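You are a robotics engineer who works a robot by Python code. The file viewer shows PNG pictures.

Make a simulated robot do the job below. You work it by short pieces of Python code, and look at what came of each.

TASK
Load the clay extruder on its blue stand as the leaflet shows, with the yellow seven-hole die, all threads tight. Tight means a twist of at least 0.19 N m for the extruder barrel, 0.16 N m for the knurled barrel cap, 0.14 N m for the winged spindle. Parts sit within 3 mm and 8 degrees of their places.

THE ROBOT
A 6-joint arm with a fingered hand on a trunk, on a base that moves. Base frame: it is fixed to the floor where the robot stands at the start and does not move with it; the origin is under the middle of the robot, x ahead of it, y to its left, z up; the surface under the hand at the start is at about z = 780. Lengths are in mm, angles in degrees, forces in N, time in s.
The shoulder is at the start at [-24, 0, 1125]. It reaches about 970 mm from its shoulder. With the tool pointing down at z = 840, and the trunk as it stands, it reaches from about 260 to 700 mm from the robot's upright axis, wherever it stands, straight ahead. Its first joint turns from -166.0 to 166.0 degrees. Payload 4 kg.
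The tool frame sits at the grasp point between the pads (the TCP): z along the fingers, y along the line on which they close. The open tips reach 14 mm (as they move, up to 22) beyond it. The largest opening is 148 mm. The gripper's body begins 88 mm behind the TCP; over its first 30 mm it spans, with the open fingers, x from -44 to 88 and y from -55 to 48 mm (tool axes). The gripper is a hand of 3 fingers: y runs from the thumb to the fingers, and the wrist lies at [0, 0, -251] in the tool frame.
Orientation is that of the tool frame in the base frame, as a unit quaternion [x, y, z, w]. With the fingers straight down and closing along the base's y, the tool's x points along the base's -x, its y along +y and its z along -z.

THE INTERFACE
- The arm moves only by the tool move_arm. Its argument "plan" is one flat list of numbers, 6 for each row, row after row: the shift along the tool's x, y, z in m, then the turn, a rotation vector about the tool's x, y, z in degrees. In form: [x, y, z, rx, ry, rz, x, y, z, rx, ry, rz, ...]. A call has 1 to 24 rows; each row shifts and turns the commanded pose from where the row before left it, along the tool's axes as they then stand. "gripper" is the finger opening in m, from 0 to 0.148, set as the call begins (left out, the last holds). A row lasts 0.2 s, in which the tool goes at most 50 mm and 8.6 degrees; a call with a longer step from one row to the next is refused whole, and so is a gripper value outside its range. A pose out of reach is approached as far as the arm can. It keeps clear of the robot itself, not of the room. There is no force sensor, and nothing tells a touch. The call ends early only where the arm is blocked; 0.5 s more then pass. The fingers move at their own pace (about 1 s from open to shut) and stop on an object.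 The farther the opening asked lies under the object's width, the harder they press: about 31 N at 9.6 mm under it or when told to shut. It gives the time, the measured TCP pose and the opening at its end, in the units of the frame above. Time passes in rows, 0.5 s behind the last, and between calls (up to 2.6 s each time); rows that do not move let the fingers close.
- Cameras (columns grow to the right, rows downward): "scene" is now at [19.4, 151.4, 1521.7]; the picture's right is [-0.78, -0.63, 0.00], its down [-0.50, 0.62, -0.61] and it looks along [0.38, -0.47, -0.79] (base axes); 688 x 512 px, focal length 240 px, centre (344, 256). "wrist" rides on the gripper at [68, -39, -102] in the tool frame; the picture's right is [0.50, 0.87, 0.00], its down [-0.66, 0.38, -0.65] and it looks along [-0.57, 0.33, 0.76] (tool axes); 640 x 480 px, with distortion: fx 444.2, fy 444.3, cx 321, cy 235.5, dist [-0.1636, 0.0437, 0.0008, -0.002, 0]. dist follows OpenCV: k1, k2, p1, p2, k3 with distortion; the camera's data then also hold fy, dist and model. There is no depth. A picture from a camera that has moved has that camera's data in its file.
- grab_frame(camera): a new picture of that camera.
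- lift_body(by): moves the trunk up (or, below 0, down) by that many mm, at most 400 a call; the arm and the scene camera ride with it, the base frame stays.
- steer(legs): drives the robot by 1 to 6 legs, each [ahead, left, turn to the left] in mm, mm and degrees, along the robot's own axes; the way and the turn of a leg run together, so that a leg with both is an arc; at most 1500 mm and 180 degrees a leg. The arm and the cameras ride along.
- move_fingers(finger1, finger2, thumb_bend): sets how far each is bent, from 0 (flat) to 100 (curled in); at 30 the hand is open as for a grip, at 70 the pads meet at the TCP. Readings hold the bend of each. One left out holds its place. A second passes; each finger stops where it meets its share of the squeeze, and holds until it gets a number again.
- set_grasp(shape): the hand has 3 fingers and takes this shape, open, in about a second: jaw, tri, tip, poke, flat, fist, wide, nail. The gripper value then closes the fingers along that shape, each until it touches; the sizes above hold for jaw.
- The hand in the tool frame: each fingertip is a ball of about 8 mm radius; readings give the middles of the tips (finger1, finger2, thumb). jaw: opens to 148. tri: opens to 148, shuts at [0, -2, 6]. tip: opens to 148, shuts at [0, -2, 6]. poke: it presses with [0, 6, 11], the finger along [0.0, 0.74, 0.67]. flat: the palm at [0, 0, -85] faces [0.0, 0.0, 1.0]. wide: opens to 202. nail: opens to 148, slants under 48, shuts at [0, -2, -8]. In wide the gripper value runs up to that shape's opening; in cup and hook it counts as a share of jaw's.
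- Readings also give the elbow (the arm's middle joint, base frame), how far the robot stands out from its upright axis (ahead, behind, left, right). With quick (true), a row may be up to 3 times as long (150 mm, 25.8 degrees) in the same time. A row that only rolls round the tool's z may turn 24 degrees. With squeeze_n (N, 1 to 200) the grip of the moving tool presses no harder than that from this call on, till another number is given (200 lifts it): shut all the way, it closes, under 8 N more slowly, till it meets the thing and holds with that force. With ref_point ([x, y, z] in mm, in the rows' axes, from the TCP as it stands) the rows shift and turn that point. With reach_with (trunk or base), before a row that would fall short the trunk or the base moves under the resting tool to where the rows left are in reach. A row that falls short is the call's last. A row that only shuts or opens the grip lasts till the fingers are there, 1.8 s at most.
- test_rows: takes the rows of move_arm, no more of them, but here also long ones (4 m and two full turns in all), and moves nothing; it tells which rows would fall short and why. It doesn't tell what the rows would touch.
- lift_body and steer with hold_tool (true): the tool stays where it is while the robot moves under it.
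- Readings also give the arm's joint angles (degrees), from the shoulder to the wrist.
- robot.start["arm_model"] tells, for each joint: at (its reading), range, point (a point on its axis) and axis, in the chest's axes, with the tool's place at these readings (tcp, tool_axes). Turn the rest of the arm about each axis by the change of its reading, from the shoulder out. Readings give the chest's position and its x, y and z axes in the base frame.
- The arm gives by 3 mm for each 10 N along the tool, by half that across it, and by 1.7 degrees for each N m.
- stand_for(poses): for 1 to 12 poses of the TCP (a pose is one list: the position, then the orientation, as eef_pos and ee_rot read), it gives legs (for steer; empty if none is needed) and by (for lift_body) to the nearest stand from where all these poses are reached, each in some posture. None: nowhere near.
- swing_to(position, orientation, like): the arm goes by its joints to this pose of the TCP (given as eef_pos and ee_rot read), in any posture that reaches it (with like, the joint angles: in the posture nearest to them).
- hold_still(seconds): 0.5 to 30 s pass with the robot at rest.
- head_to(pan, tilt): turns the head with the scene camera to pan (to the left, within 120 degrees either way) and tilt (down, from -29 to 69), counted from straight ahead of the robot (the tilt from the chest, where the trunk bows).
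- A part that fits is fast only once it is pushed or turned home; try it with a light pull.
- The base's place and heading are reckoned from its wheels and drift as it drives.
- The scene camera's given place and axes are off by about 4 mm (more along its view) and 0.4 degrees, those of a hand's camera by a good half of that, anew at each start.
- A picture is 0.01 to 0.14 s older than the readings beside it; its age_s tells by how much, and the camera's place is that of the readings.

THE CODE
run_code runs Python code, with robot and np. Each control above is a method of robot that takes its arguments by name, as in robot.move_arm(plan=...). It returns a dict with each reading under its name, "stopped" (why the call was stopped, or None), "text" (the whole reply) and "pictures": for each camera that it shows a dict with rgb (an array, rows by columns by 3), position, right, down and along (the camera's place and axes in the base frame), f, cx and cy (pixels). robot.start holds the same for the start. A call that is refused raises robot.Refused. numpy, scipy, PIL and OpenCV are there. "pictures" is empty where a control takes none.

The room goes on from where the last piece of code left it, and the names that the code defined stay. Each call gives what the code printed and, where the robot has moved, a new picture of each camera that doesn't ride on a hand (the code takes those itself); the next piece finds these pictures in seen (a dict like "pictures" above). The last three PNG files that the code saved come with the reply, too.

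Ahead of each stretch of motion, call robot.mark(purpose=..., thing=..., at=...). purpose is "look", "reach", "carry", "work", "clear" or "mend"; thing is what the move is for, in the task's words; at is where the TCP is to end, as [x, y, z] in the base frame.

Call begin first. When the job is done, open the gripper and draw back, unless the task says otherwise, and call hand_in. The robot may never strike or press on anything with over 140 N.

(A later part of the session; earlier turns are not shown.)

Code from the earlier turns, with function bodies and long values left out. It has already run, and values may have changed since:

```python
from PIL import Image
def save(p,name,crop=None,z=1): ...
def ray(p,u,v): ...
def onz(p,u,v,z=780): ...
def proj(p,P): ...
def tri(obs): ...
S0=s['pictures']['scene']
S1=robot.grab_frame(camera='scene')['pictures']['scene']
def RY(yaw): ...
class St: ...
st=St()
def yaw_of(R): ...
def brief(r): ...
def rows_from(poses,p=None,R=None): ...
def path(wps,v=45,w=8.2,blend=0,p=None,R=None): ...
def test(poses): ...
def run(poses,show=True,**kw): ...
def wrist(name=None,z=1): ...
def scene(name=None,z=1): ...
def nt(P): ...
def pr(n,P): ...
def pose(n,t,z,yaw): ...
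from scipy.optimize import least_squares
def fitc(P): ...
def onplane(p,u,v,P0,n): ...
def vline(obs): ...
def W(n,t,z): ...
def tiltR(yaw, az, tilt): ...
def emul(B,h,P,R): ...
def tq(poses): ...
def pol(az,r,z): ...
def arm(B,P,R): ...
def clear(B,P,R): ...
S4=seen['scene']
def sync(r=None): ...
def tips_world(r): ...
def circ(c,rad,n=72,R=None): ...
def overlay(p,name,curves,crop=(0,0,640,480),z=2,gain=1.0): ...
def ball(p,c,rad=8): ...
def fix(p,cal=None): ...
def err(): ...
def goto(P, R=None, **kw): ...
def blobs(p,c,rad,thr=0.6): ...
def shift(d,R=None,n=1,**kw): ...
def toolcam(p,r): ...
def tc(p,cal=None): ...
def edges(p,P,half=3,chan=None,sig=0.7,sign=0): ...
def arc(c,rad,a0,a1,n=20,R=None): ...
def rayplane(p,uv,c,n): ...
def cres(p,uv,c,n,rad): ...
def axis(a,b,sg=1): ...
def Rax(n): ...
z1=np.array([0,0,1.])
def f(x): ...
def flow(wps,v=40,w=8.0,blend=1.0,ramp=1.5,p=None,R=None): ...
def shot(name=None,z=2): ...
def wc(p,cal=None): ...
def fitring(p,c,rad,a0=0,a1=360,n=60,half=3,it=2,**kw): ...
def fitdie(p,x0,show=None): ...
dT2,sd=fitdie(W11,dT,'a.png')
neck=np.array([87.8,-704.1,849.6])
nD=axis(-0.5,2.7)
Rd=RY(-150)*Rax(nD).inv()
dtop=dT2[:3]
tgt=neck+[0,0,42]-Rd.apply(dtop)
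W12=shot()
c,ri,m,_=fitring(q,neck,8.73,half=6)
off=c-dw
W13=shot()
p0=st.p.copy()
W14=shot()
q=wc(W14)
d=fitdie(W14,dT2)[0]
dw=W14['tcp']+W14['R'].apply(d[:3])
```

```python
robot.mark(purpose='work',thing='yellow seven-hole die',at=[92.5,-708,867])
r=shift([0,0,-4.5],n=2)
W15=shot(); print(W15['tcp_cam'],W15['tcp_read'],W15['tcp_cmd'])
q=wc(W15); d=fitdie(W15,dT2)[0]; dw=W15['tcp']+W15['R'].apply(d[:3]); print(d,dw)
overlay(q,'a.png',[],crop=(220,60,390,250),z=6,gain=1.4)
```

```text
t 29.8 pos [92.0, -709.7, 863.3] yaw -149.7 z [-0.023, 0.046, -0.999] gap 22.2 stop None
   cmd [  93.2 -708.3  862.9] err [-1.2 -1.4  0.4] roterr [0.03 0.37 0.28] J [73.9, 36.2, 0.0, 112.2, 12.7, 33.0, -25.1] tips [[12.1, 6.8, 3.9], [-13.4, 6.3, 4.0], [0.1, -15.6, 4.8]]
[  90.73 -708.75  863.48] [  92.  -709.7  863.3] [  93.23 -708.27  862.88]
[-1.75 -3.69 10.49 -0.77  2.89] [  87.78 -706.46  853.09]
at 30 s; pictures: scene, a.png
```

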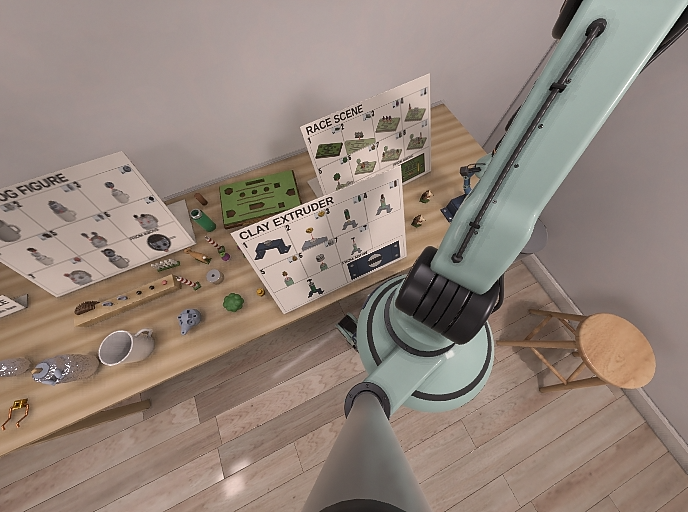

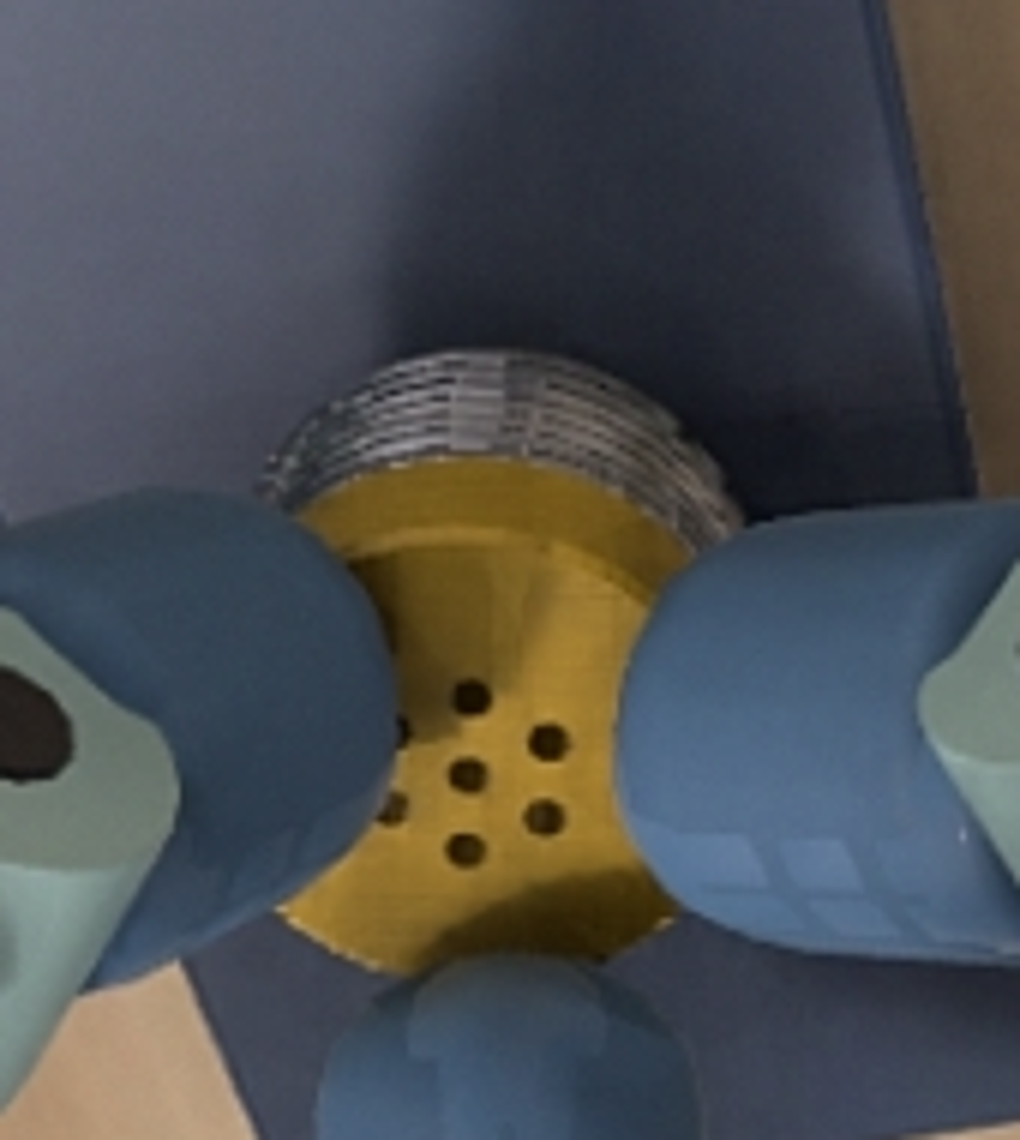

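```python
r=shift([0,0,-4],n=2)
W16=shot(); print(W16['tcp_cam'],W16['tcp_read'],W16['tcp_cmd'])
q=wc(W16); d=fitdie(W16,dT2)[0]; dw=W16['tcp']+W16['R'].apply(d[:3]); print(d,dw)
overlay(q,'a.png',[],crop=(220,60,390,250),z=6,gain=1.4)
```

```text
t 30.3 pos [92.0, -709.8, 863.0] yaw -149.7 z [-0.022, 0.042, -0.999] gap 22.3 stop None
   cmd [  93.2 -708.3  858.9] err [-1.2 -1.5  4.1] roterr [-0.19  0.31  0.28] J [73.9, 36.3, 0.0, 112.1, 12.7, 32.8, -25.1] tips [[12.1, 6.8, 3.9], [-13.4, 6.3, 4.0], [0.1, -15.6, 4.8]]
[  92.4  -709.07  861.57] [  92.  -709.8  863. ] [  93.23 -708.27  858.88]
[-1.75 -3.8  10.34 -0.93  2.9 ] [  88.56 -706.61  852.13]
at 30 s; pictures: scene, a.png
```

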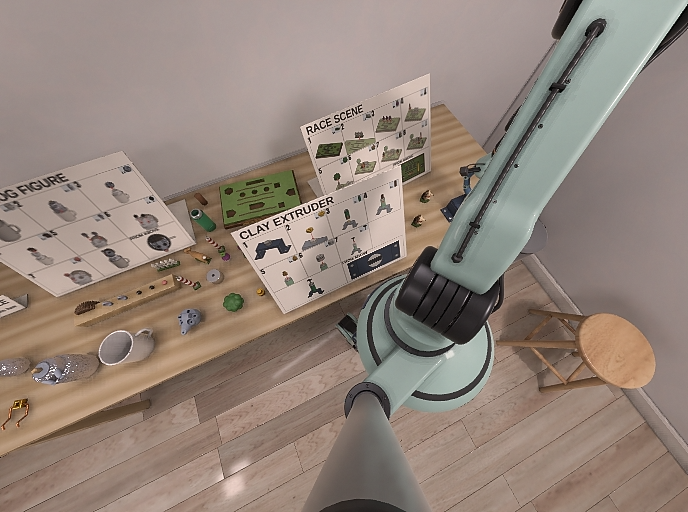

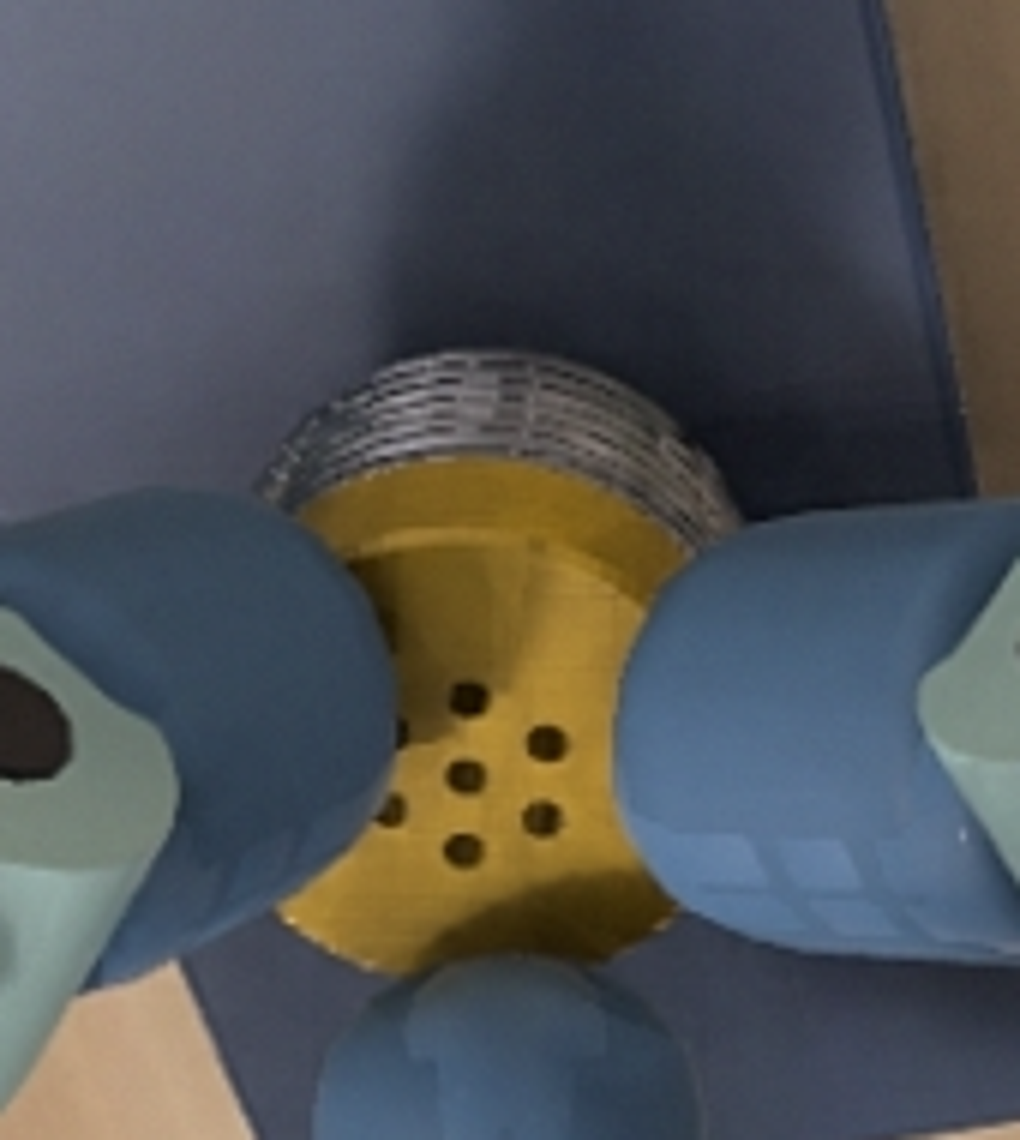

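```python
robot.mark(purpose='clear',thing='yellow seven-hole die',at=[89,-706,910])
p0=st.p.copy()
ps=[(p0+[0,-0.5,4],st.R),(p0+[0,-0.5,4],st.R),(p0+[0,-0.5,4.5],st.R)]
ps+=flow([(p0+[0,-0.5,15],st.R),([90,-705,910],RY(-140))],v=16,p=ps[-1][0],R=st.R,blend=0.5)
r=run(ps,gripper=0.062)
W17=shot('b.png'); print(W17['tcp_cam'],W17['tcp_read'],W17['tcp_cmd'])
q=tc(W17); hh=blobs(q,np.round(proj(wc(W17),np.array([88.5,-705,854]))[0]),18); print(len(hh),hh.mean(0))
for z in (850,852,854,856,858):
    P=rayplane(wc(W17),hh,np.array([0,0,z]),z1); print(z,P.mean(0),np.linalg.norm(P-P.mean(0),axis=1).sum()/6)
```

```text
t 32.3 pos [89.1, -705.2, 909.8] yaw -140.0 z [-0.001, -0.003, -1.0] gap 61.8 stop None
   cmd [  90. -705.  910.] err [-0.9 -0.2 -0.2] roterr [-0.15  0.07 -0.01] J [75.0, 28.9, 0.0, 115.4, 12.9, 34.4, -35.6] tips [[33.8, 19.8, 6.4], [-34.6, 19.4, 6.0], [0.3, -39.2, 5.3]]
[  90.01 -704.62  908.48] [  89.1 -705.2  909.8] [  90. -705.  910.]
7 [311.59 124.85]
850 [  88.02 -707.15  850.  ] 4.698793359428408
852 [  88.41 -706.21  852.  ] 4.640406821816728
854 [  88.8  -705.28  854.  ] 4.582020284205057
856 [  89.2  -704.35  856.  ] 4.523633746593331
858 [  89.59 -703.42  858.  ] 4.465247208981672
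at 32 s; pictures: scene, b.png
```

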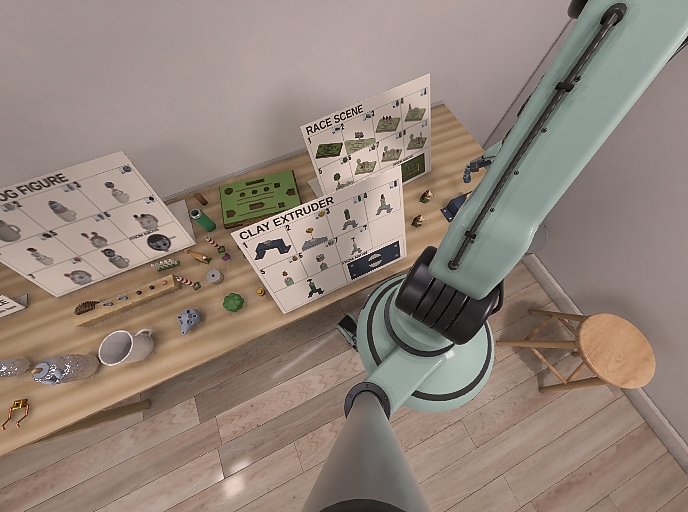

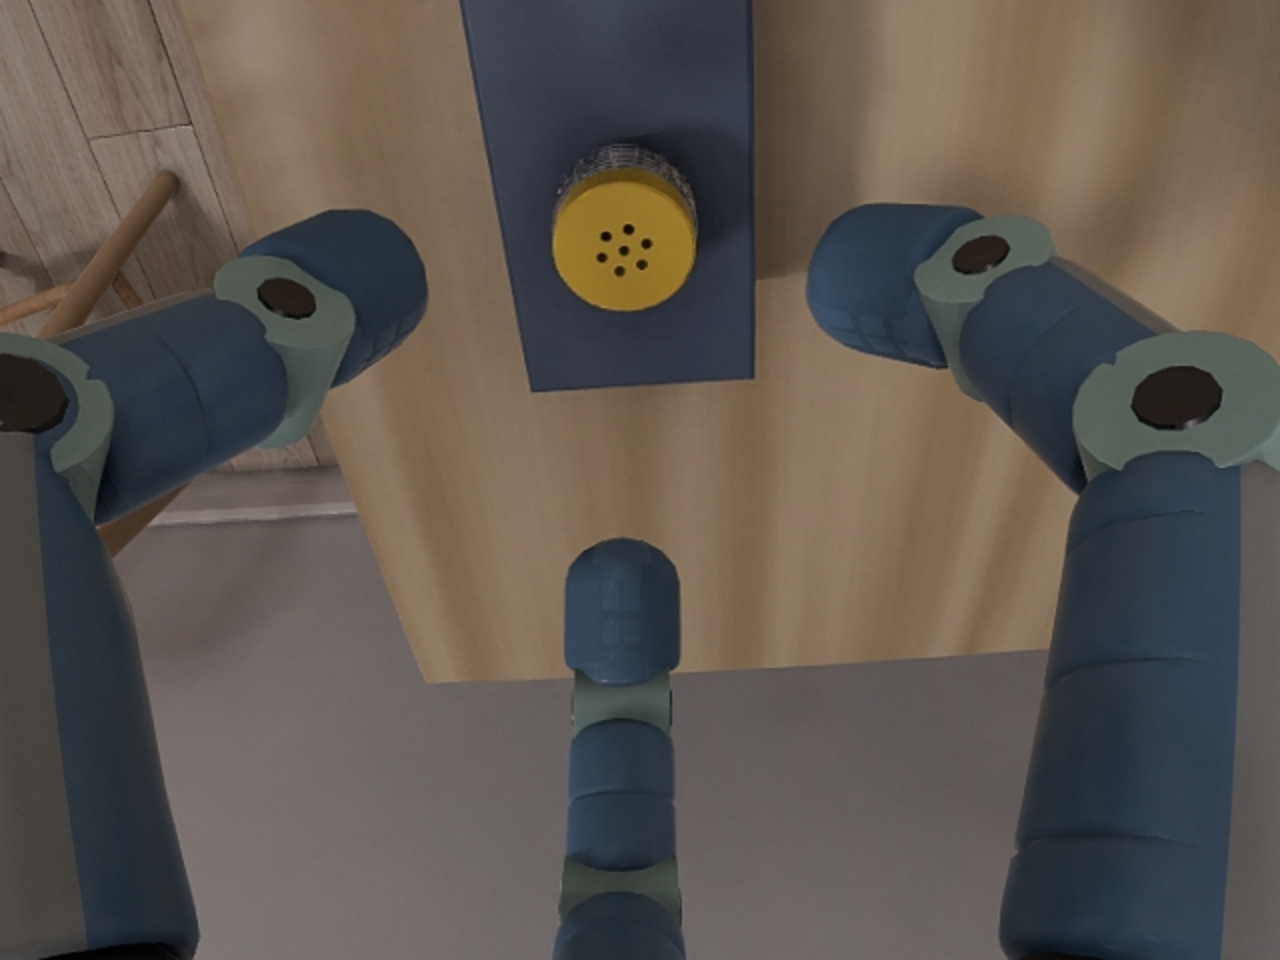

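```python
def s1(u,v): return (S1,330+u/7-.5,240+v/7-.5)
def s4(u,v): return (S4,170+u/7-.5,170+v/7-.5)
def s0(u,v): return (S0,200+u/4-.5,120+v/4-.5)
for n,obs in dict(barreltop=[s1(287,232),s4(177,298),s0(155,562)],claytop=[s1(290,148),s4(188,177),s0(139,516)],captop=[s1(223,620),s4(303,738),s0(244,776)],pistontop=[s1(476,870),s4(625,848),s0(433,800)],pole1=[s1(313,390),s4(260,480),s0(218,633)],pole2=[s1(88,535),s4(55,757),s0(135,787)],tree=[s1(287,850),s4(440,922),s0(340,857)],turnip=[s1(325,525),s4(367,590),s0(268,693)],rabbit=[s1(215,492),s4(240,611),s0(203,717)]).items():
    X,e=tri(obs); pr(n,X); print('   ',e)
save(S4,'a.png',(185,185,235,245),18)
```

```text
barreltop [604.8  -0.5 865.6] nt [583.8 158.1 865.6]
    [array([-0.1,  0.5]), array([-0.1, -0.2]), array([-0.2, -0.3])]
claytop [696.6 -30.7 828.2] nt [680.3 153.  828.2]
    [array([0.4, 0.7]), array([ 0.1, -0.1]), array([-0.9, -0.3])]
captop [426.6  71.1 804.4] nt [393.  180.5 804.4]
    [array([0.1, 0.5]), array([-0.1, -0.2]), array([-0.3, -0.1])]
pistontop [296.2  -9.  803. ] nt [288.2  69.  803. ]
    [array([0.2, 0.6]), array([-0.1, -0.2]), array([-0.4, -0.1])]
pole1 [500.2  13.4 871.2] nt [479.2 144.1 871.2]
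    [array([0.2, 0.8]), array([-0.4, -0.8]), array([-0.2,  0.1])]
pole2 [442.7 132.8 871.3] nt [392.4 244.2 871.3]
    [array([0. , 0.6]), array([-0.2, -0.3]), array([-0.2, -0.1])]
tree [319.5  67.5 801.8] nt [290.6 148.9 801.8]
    [array([0.2, 0.3]), array([-0. , -0.1]), array([-0.3, -0. ])]
turnip [461.1  13.1 817.2] nt [441.5 133.5 817.2]
    [array([0.2, 0.2]), array([-0.1, -0.2]), array([-0.2,  0.1])]
rabbit [488.5  60.8 815.3] nt [455.4 186.8 815.3]
    [array([0.3, 0.5]), array([0.2, 0. ]), array([-0.7, -0.2])]
at 32 s; pictures: a.png
```

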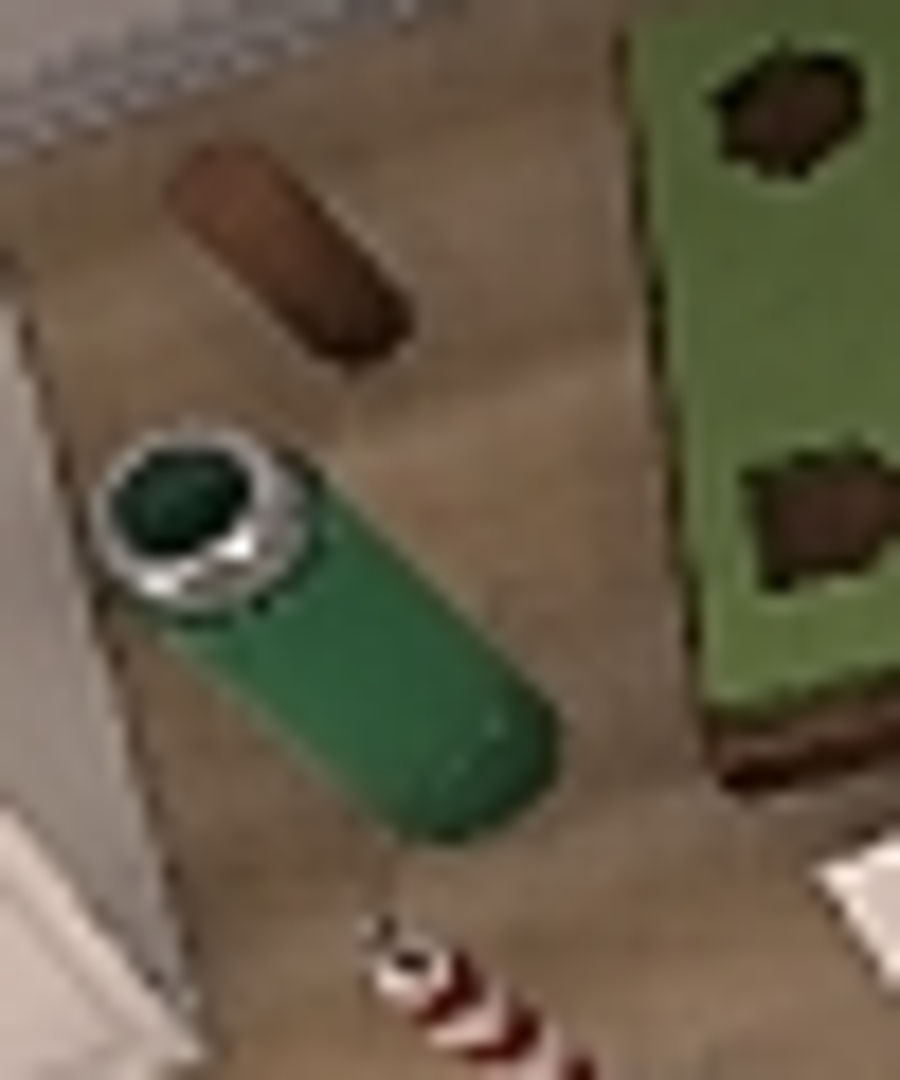

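```python
SH=np.array([-30,-272,1127.])
def pol(az,r,z): return np.array([SH[0]+r*np.cos(np.radians(az)),SH[1]+r*np.sin(np.radians(az)),z])
robot.mark(purpose='reach',thing='extruder barrel',at=[600,0,850])
ps=flow([(pol(-66,465,1060),RY(-118)),(pol(-45,480,1110),RY(-98)),(pol(-15,490,1110),RY(-70)),(pol(12,560,1085),RY(-45)),([592,-5,960],RY(-30))],v=48,blend=1.0)
print(len(ps)); test(ps)
r=run(ps)
W18=shot('a.png'); print(W18['tcp_cam'],W18['tcp_read'],W18['tcp_cmd'])
```

```text
24
every row is in reach
fingertips at the last pose, as now bent (base frame): [[571.0, 30.0, 954.0], [629.0, -5.0, 954.0], [571.0, -38.0, 954.0]]
t 37.6 pos [589.6, -4.8, 958.7] yaw -30.1 z [-0.001, -0.002, -1.0] gap 62.1 stop None
   cmd [592.  -5. 960.] err [-2.4  0.2 -1.3] roterr [-0.11  0.03 -0.13] J [-24.2, 51.2, 0.0, 51.6, -3.4, 70.3, -35.0] tips [[33.8, 19.8, 6.4], [-34.6, 19.4, 6.0], [0.3, -39.2, 5.3]]
[588.38  -2.91 958.99] [589.6  -4.8 958.7] [592.  -5. 960.]
at 38 s; pictures: scene, a.png
```

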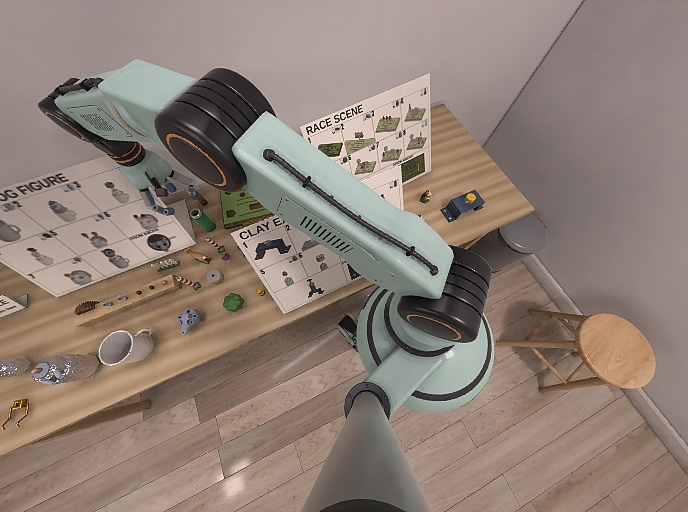

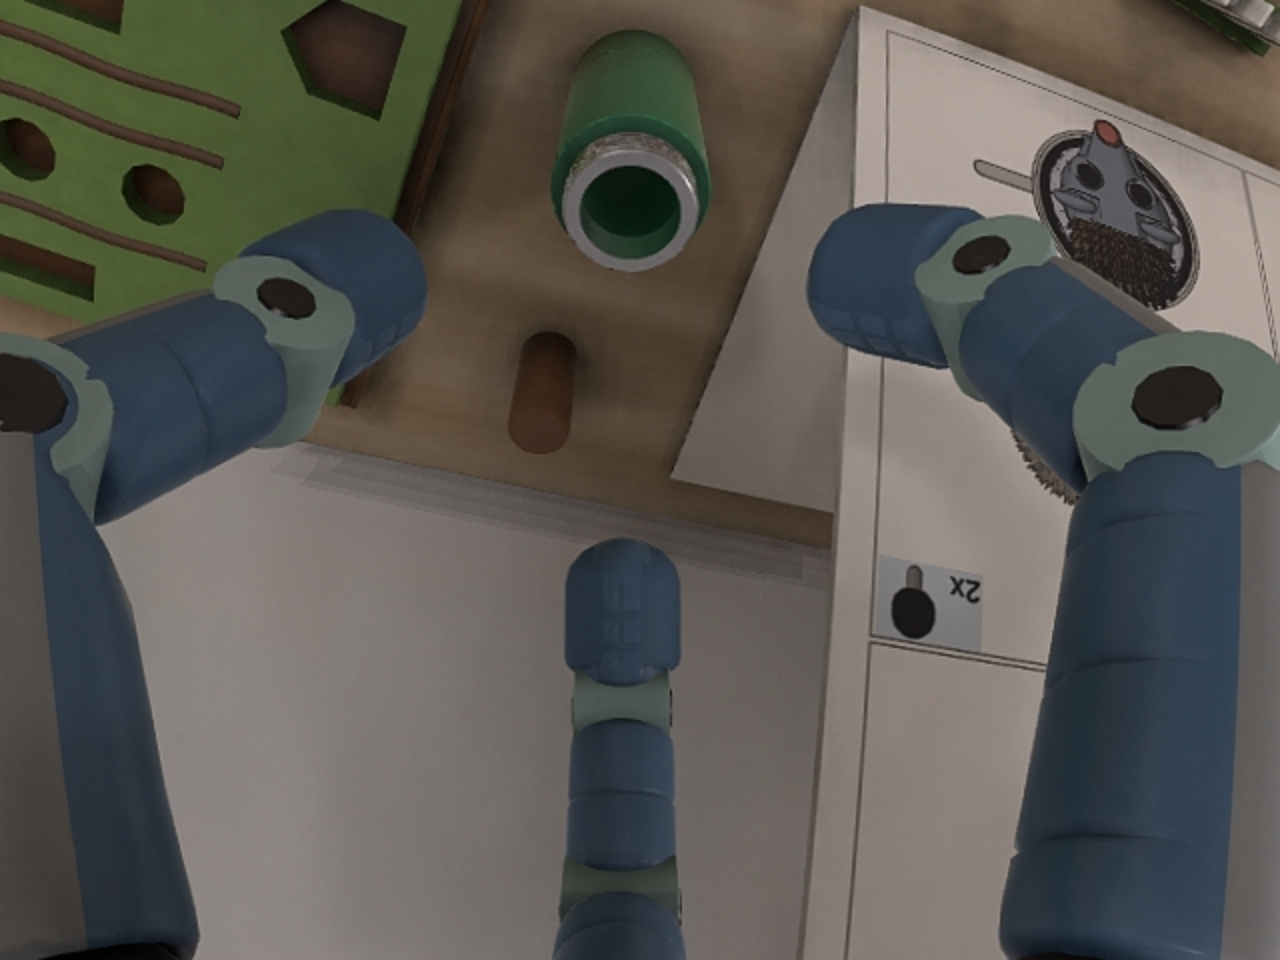

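```python
q=wc(W18)
im=Image.fromarray(np.clip(W18['rgb']*1.8,0,255).astype(np.uint8)); im.crop((240,5,370,240)).resize((780,1410),Image.BICUBIC).save('a.png')
base=np.array([[572,75],[590,48],[612,34],[637,30],[660,36],[680,55],[690,72]])/2-.25
P=rayplane(q,base,np.array([0,0,780.]),z1); print(fitc(P))
for z in (865,870,875,880):
    c0=onz(q,315.5,107.5,z); sc=(q['position'][2]-z)/(q['position'][2]-870)
    print(z,fitring(q,c0,11.3*sc)[:3],fitring(q,c0,14.5*sc,a0=-80,a1=80)[:3])
pr('leaflet corner',onz(q,430,3.5,782));pr('leaflet foot',onz(q,335.5,238.5,781))
```

```text
(array([596.46,  -4.22]), np.float64(19.068525658999352), np.float64(0.34600833748389803))
865 (array([599.25,  -3.85, 865.  ]), np.float64(11.955529809493784), np.float64(0.01213794821430536)) (array([598.79,  -3.82, 865.  ]), np.float64(15.627038544436601), np.float64(0.08995788109753367))
870 (array([596.99,  -3.77, 870.  ]), np.float64(11.650312375656377), np.float64(0.011814432268637987)) (array([596.54,  -3.73, 870.  ]), np.float64(15.226205995076462), np.float64(0.08824052447957786))
875 (array([594.72,  -3.68, 875.  ]), np.float64(11.345094147836882), np.float64(0.011491005759110884)) (array([594.29,  -3.65, 875.  ]), np.float64(14.82577619379216), np.float64(0.08648393478159377))
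880 (array([592.46,  -3.6 , 880.  ]), np.float64(11.039875166786612), np.float64(0.01116774871774684)) (array([592.04,  -3.57, 880.  ]), np.float64(14.425027974839873), np.float64(0.08473510065700296))
leaflet corner [568.8  64.  782. ] nt [532.1 210.9 782. ]
leaflet foot [755.2  11.  781. ] nt [725.9 208.6 781. ]
at 38 s; pictures: a.png
```

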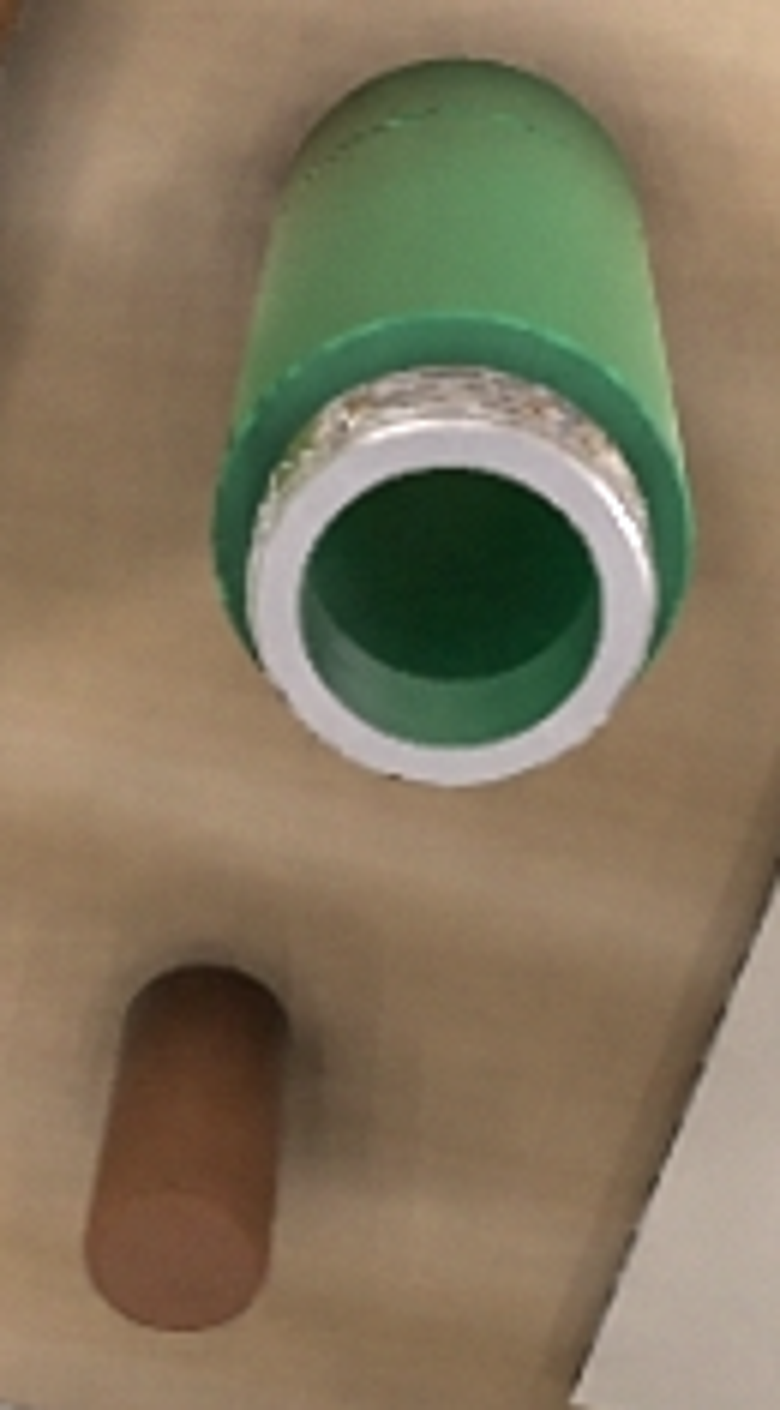

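```python
def px(L,x0,y0,z): return np.array(L,float)/z+[x0,y0]-.5
def fitstack(p,rings,x0):
    # rings: list of (uv, zfun, rfun); x0[0:2] is the common axis
    f=lambda x:np.concatenate([cres(p,uv,np.array([x[0],x[1],zf(x)]),z1,rf(x)) for uv,zf,rf in rings])
    o=least_squares(f,x0,loss='soft_l1',f_scale=0.15); return o.x,np.std(o.fun)
bs=px([[300,152],[340,103],[400,68],[460,58],[520,72],[580,110],[625,170]],240,5,6)
sh=px([[212,530],[232,440],[290,372],[370,325],[460,310],[550,335],[630,388],[680,470],[694,540],[675,630],[232,620]],240,5,6)
bore=fitring(q,np.array([596.9,-3.8,870]),11.65)[3]
x,sd=fitstack(q,[(bs,lambda x:780,lambda x:x[2]),(sh,lambda x:x[3],lambda x:x[2]),(bore,lambda x:x[4],lambda x:x[5])],[596,-4,19,860,870,11.6]); print('barrel',x,sd); BAR=x
cb=px([[127,1012],[150,982],[205,963],[255,978],[285,1012]],240,5,6); ct=px([[85,1250],[100,1295],[140,1324],[185,1331],[230,1316],[262,1280],[270,1250]],240,5,6)
x,sd=fitstack(q,[(cb,lambda x:780,lambda x:x[2]),(ct,lambda x:x[3],lambda x:x[2])],[696,-31,10,828]); print('clay',x,sd); CLAY=x; pr('clay',np.array([x[0],x[1],x[3]]))
```

```text
barrel [596.21  -3.76  19.12 859.53 871.71  11.54] 0.11350904513380751
clay [694.4  -36.26  10.26 826.08] 0.23526799276400095
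clay [694.4 -36.3 826.1] nt [679.6 147.1 826.1]
at 38 s; pictures: none, as the robot has not moved
```

```python
r=run(flow([([598.5,-4.6,905],RY(-30)),([598.5,-4.6,854.5],RY(-30))],v=25,blend=0.5))
W19=shot('a.png'); print(W19['tcp_cam'],W19['tcp_read'],W19['tcp_cmd'])
q=tc(W19); c0=W19['R'].inv().apply(np.array([596.2,-3.8,871.7])-W19['tcp']); print(c0)
def fitbore(q,c,rad,n=z1,a0=0,a1=360,half=6,freetilt=False,**kw):
    x=np.r_[c,np.degrees(np.arctan(n[:2]/abs(n[2])))]; sg=np.sign(n[2])
    for it in range(3):
        nn=axis(x[3],x[4],sg)
        e,S=edges(q,arc(x[:3],rad,a0,a1,70,Rax(nn)),half=half if it==0 else 2,**kw)
        if freetilt: o=least_squares(lambda y:cres(q,e,y[:3],axis(y[3],y[4],sg),rad),x,loss='soft_l1',f_scale=0.05); x=o.x
        else: o=least_squares(lambda y:cres(q,e,y,nn,rad),x[:3],loss='soft_l1',f_scale=0.05); x[:3]=o.x
    return x,np.median(np.abs(o.fun))
print(fitbore(q,c0,11.54),fitbore(q,c0,11.54,freetilt=True))
```

```text
t 39.3 pos [600.2, -3.9, 859.0] yaw -29.9 z [0.035, 0.005, -0.999] gap 66.2 stop None
   cmd [598.5  -4.6 854.5] err [1.7 0.7 4.5] roterr [ 0.3  -1.98  0.09] J [-23.6, 59.0, 0.0, 52.9, -4.2, 59.3, -34.7] tips [[33.8, 19.8, 6.4], [-40.4, 23.6, 6.7], [0.3, -39.2, 5.3]]
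[600.11  -2.76 858.01] [600.2  -3.9 859. ] [598.5  -4.6 854.5]
[  2.88  -2.15 -13.3 ]
(array([  6.86,  -3.97, -18.85,   0.  ,   0.  ]), np.float64(0.23447325318799273)) (array([  4.71,  -2.78, -15.85,  -4.19,   0.23]), np.float64(0.19314388339089028))
at 40 s; pictures: scene, a.png
```

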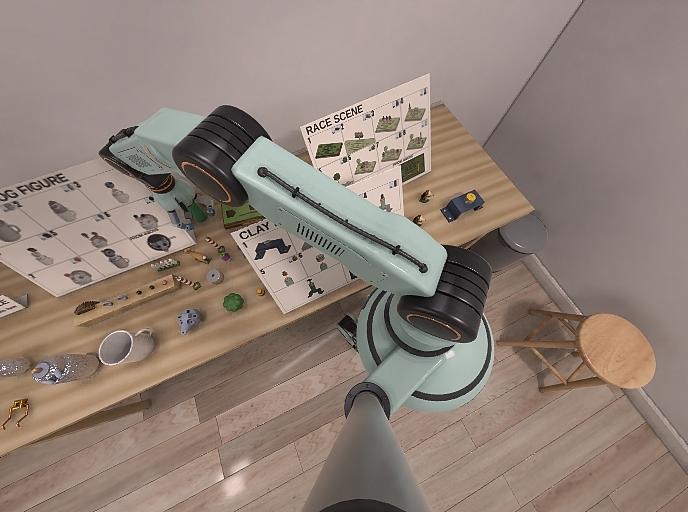

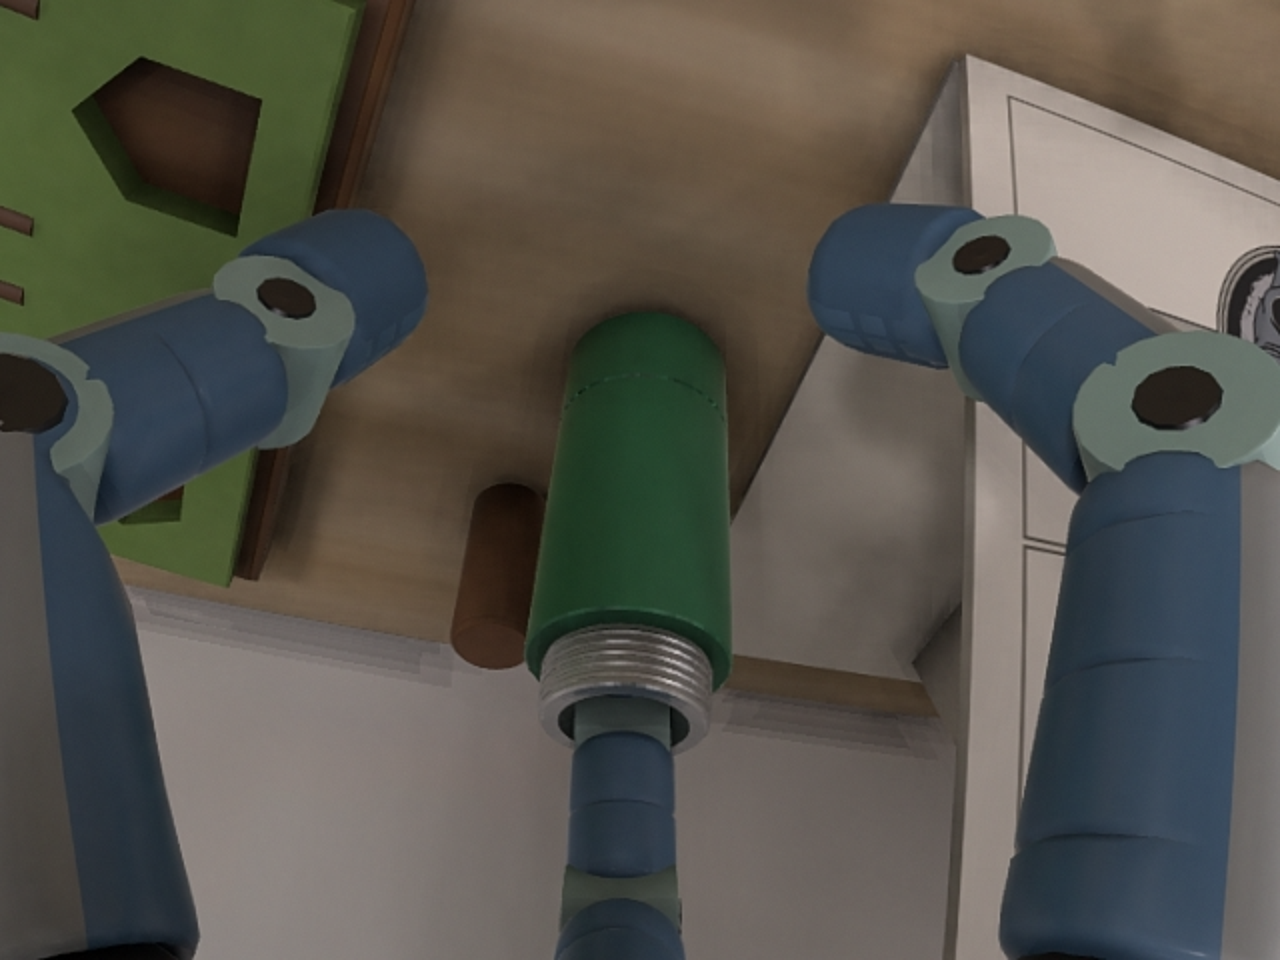

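```python
S5=seen['scene']; print(st.last['text'])
q=wc(W19)
pr('leaflet corner',onz(q,483,27.5,782))
cb=np.array([[478,502],[490,487],[510,482],[530,486],[543,497]])/2-.25; ct=np.array([[451,638],[460,657],[480,666],[500,668],[520,662]])/2-.25
print('clay',fitstack(q,[(cb,lambda x:780,lambda x:10.2),(ct,lambda x:x[2],lambda x:10.2)],[696,-31,828]))
bs=np.array([[572,350],[590,328],[620,314],[648,310],[680,316],[708,335],[724,360]])/2-.25
print('base',fitc(rayplane(q,bs,np.array([0,0,780.]),z1)))
print(tips_world(st.last))
a=Image.fromarray(S4['rgb']).crop((160,170,240,250)).resize((720,720),Image.BICUBIC); b=Image.fromarray(S5['rgb']).crop((160,170,240,250)).resize((720,720),Image.BICUBIC)
im=Image.new('RGB',(1440,720)); im.paste(a,(0,0)); im.paste(b,(720,0)); im.save('a.png')
overlay(q,'b.png',[(circ([596.2,-3.8,780],19),'red')],crop=(200,60,420,420),z=4,gain=1.7)
```

```text
time: 39.3
eef_pos: [600.2, -3.9, 859.0]
ee_rot: [0.258, 0.966, 0.007, 0.016]
finger_gap: 66.2
shape: jaw
bend: [53.0, 49.0, 53.0]
fingertips: [[33.8, 19.8, 6.4], [-40.4, 23.6, 6.7], [0.3, -39.2, 5.3]]
joint angles: [-23.6, 59.0, 0.0, 52.9, -4.2, 59.3, -34.7]
elbow: [300.4, -135.9, 1239.3]
joints allow a turn about the tool's z of: [200.0, -130.0]
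trunk travel left (down, up): [-275.0, 42.0]
robot x, y, heading: [-6.8, -271.7, -0.1]
stands out: [681.0, 278.0, 340.0, 260.0]
chest position: [-60.4, -272.6, 1129.8]
chest axes: [[0.9913, -0.0026, -0.1314], [0.0027, 1.0, 0.0003], [0.1314, -0.0006, 0.9913]]
head pan, tilt: [-40.0, 68.8]
leaflet corner [569.   63.8 782. ] nt [532.4 210.8 782. ]
clay (array([695.86, -36.72, 827.31]), np.float64(0.2707745758389477))
base (array([650.46,   0.9 ]), np.float64(19.904055716272325), np.float64(0.16128564182180938))
[[581.    30.15 852.11]
 [647.19  -3.55 853.92]
 [580.59 -37.7  852.84]]
at 40 s; pictures: a.png, b.png
```

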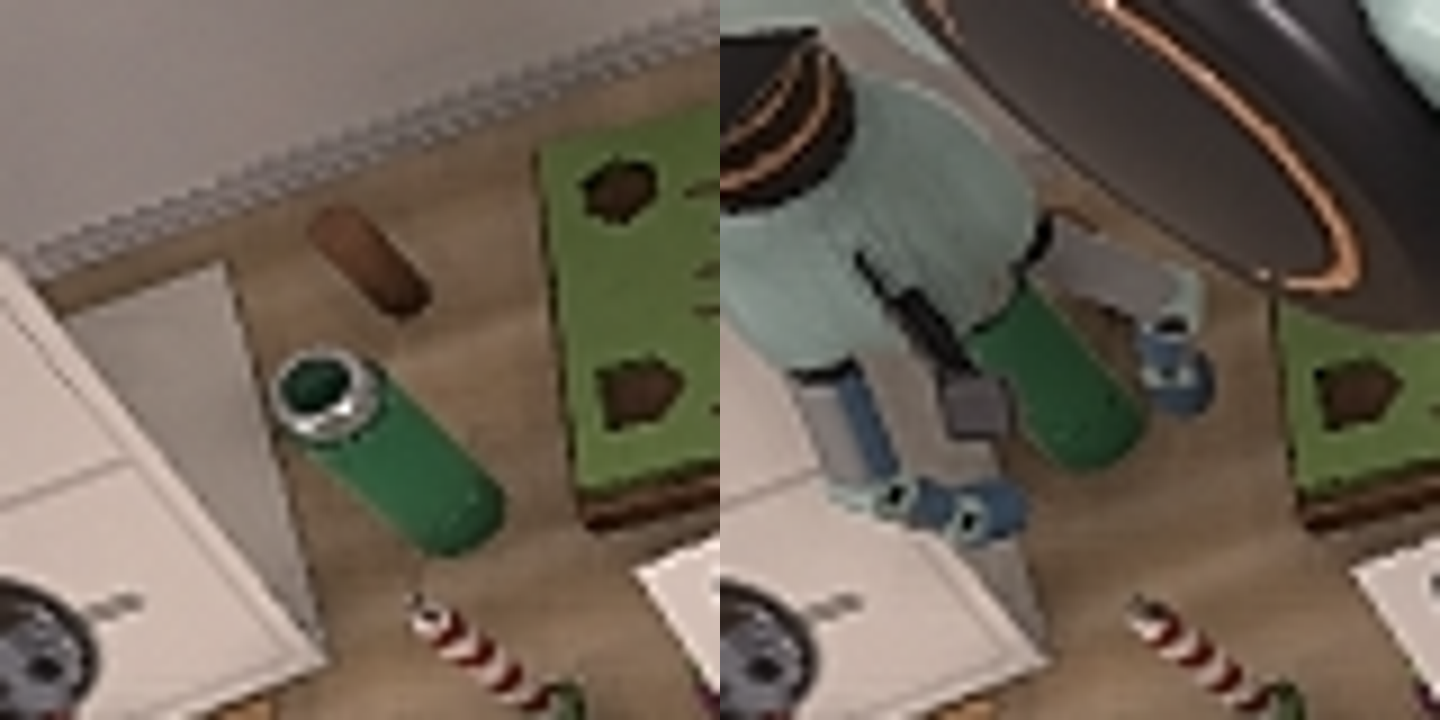

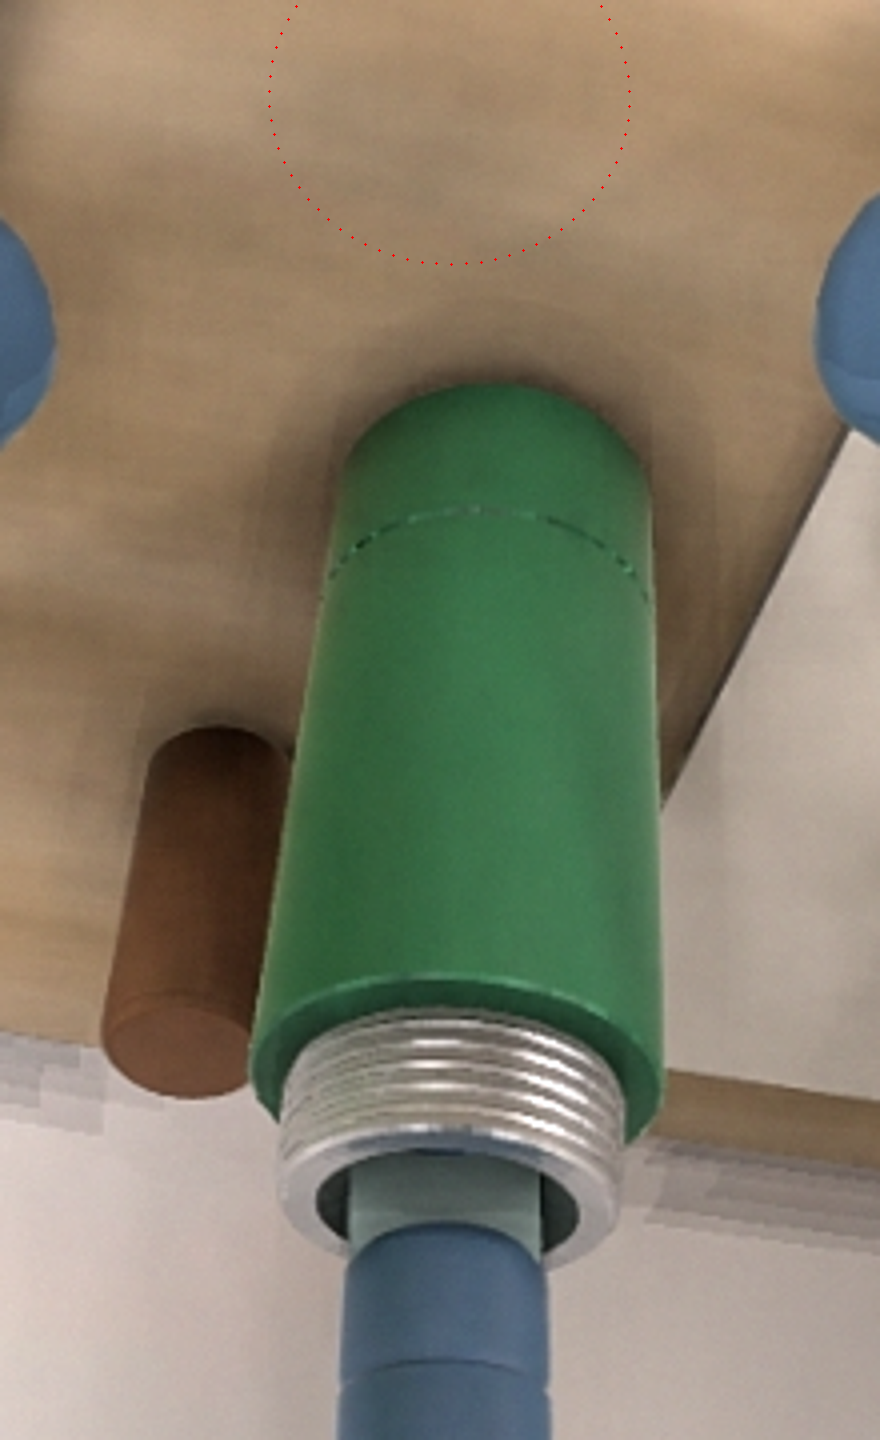

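```python
robot.mark(purpose='mend',thing='extruder barrel',at=[610,0,882])
ps=path([([604,-3,860.5],RY(-30)),([609.5,-1,867],RY(-30)),([612,0,880],RY(-30))],v=4)
r=run(ps)
W20=shot(); print(W20['tcp_cam'],W20['tcp_read'],W20['tcp_cmd'])
overlay(wc(W20),'a.png',[(circ([650.5,0.9,780],19),'red'),(circ([650.5,0.9,871.7],15),'red')],crop=(200,60,420,420),z=3.5,gain=1.7)
```

```text
t 41.6 pos [609.5, -0.0, 879.6] yaw -30.0 z [-0.002, 0.001, -1.0] gap 62.4 stop None
   cmd [612.   0. 880.] err [-2.5 -0.  -0.4] roterr [ 0.03  0.11 -0.02] J [-23.4, 61.4, 0.0, 44.3, -3.2, 67.4, -35.7] tips [[33.8, 19.8, 6.4], [-35.7, 19.8, 6.1], [0.3, -39.2, 5.3]]
[608.88   0.31 881.09] [609.5  -0.  879.6] [612.   0. 880.]
at 42 s; pictures: scene, a.png
```

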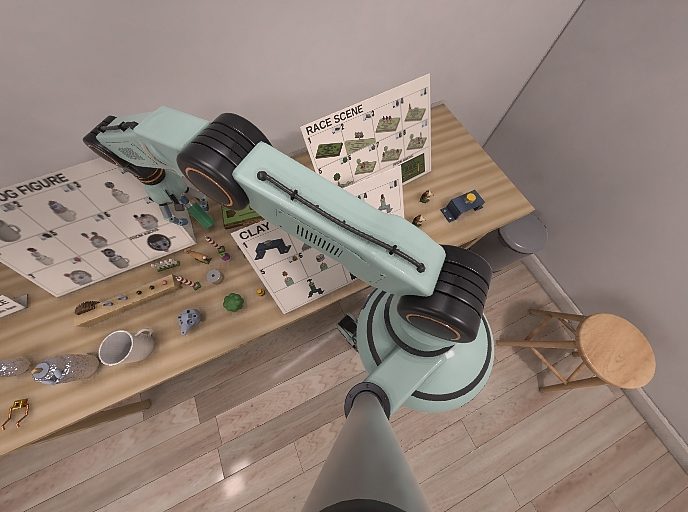

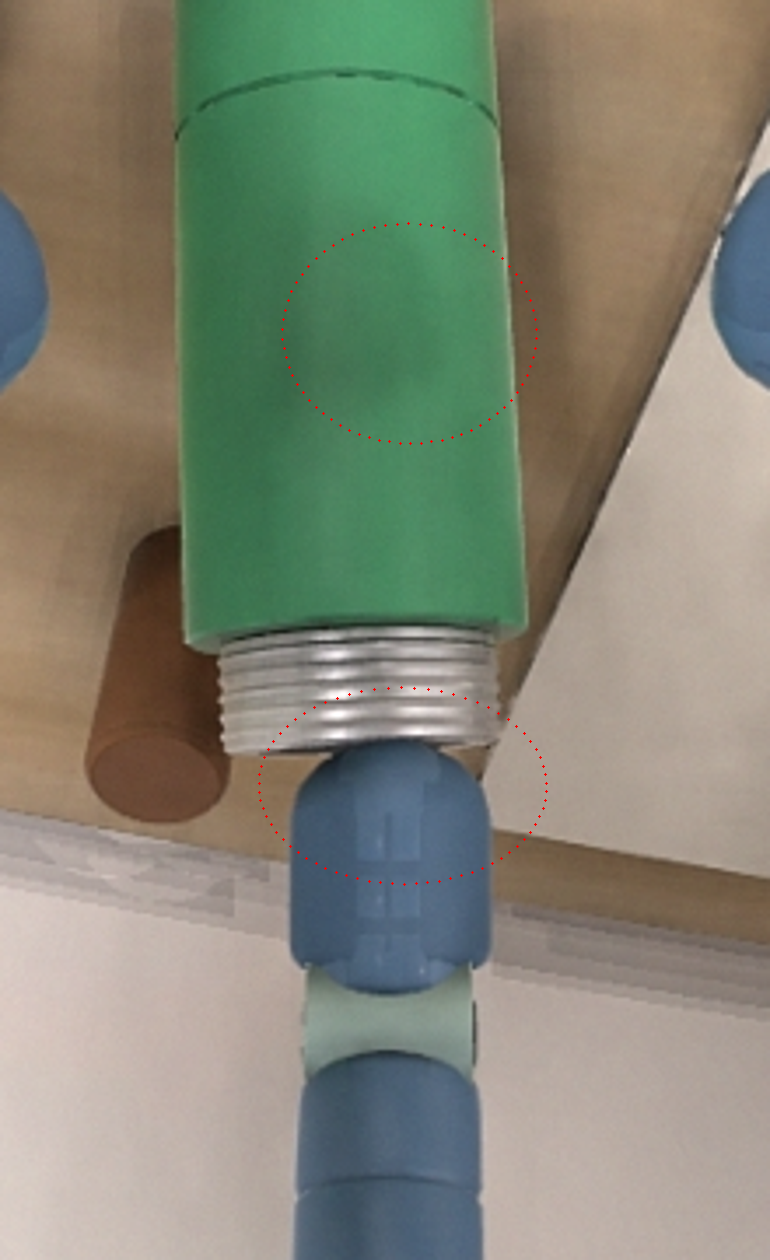

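```python
S6=seen['scene']
overlay(wc(W20),'a.png',[(circ([596.2,-3.8,780],19),'red')],z=2,gain=1.5)
W21=shot(); print(np.abs(W21['rgb'].astype(float)-W20['rgb']).mean())
overlay(wc(W21),'b.png',[],z=2,gain=1.5)
a=Image.fromarray(S4['rgb']).crop((160,170,240,250)).resize((720,720),Image.BICUBIC); b=Image.fromarray(S6['rgb']).crop((160,170,240,250)).resize((720,720),Image.BICUBIC)
im=Image.new('RGB',(1440,720)); im.paste(a,(0,0)); im.paste(b,(720,0)); im.save('c.png')
```

```text
0.807265625
at 42 s; pictures: a.png, b.png, c.png
```

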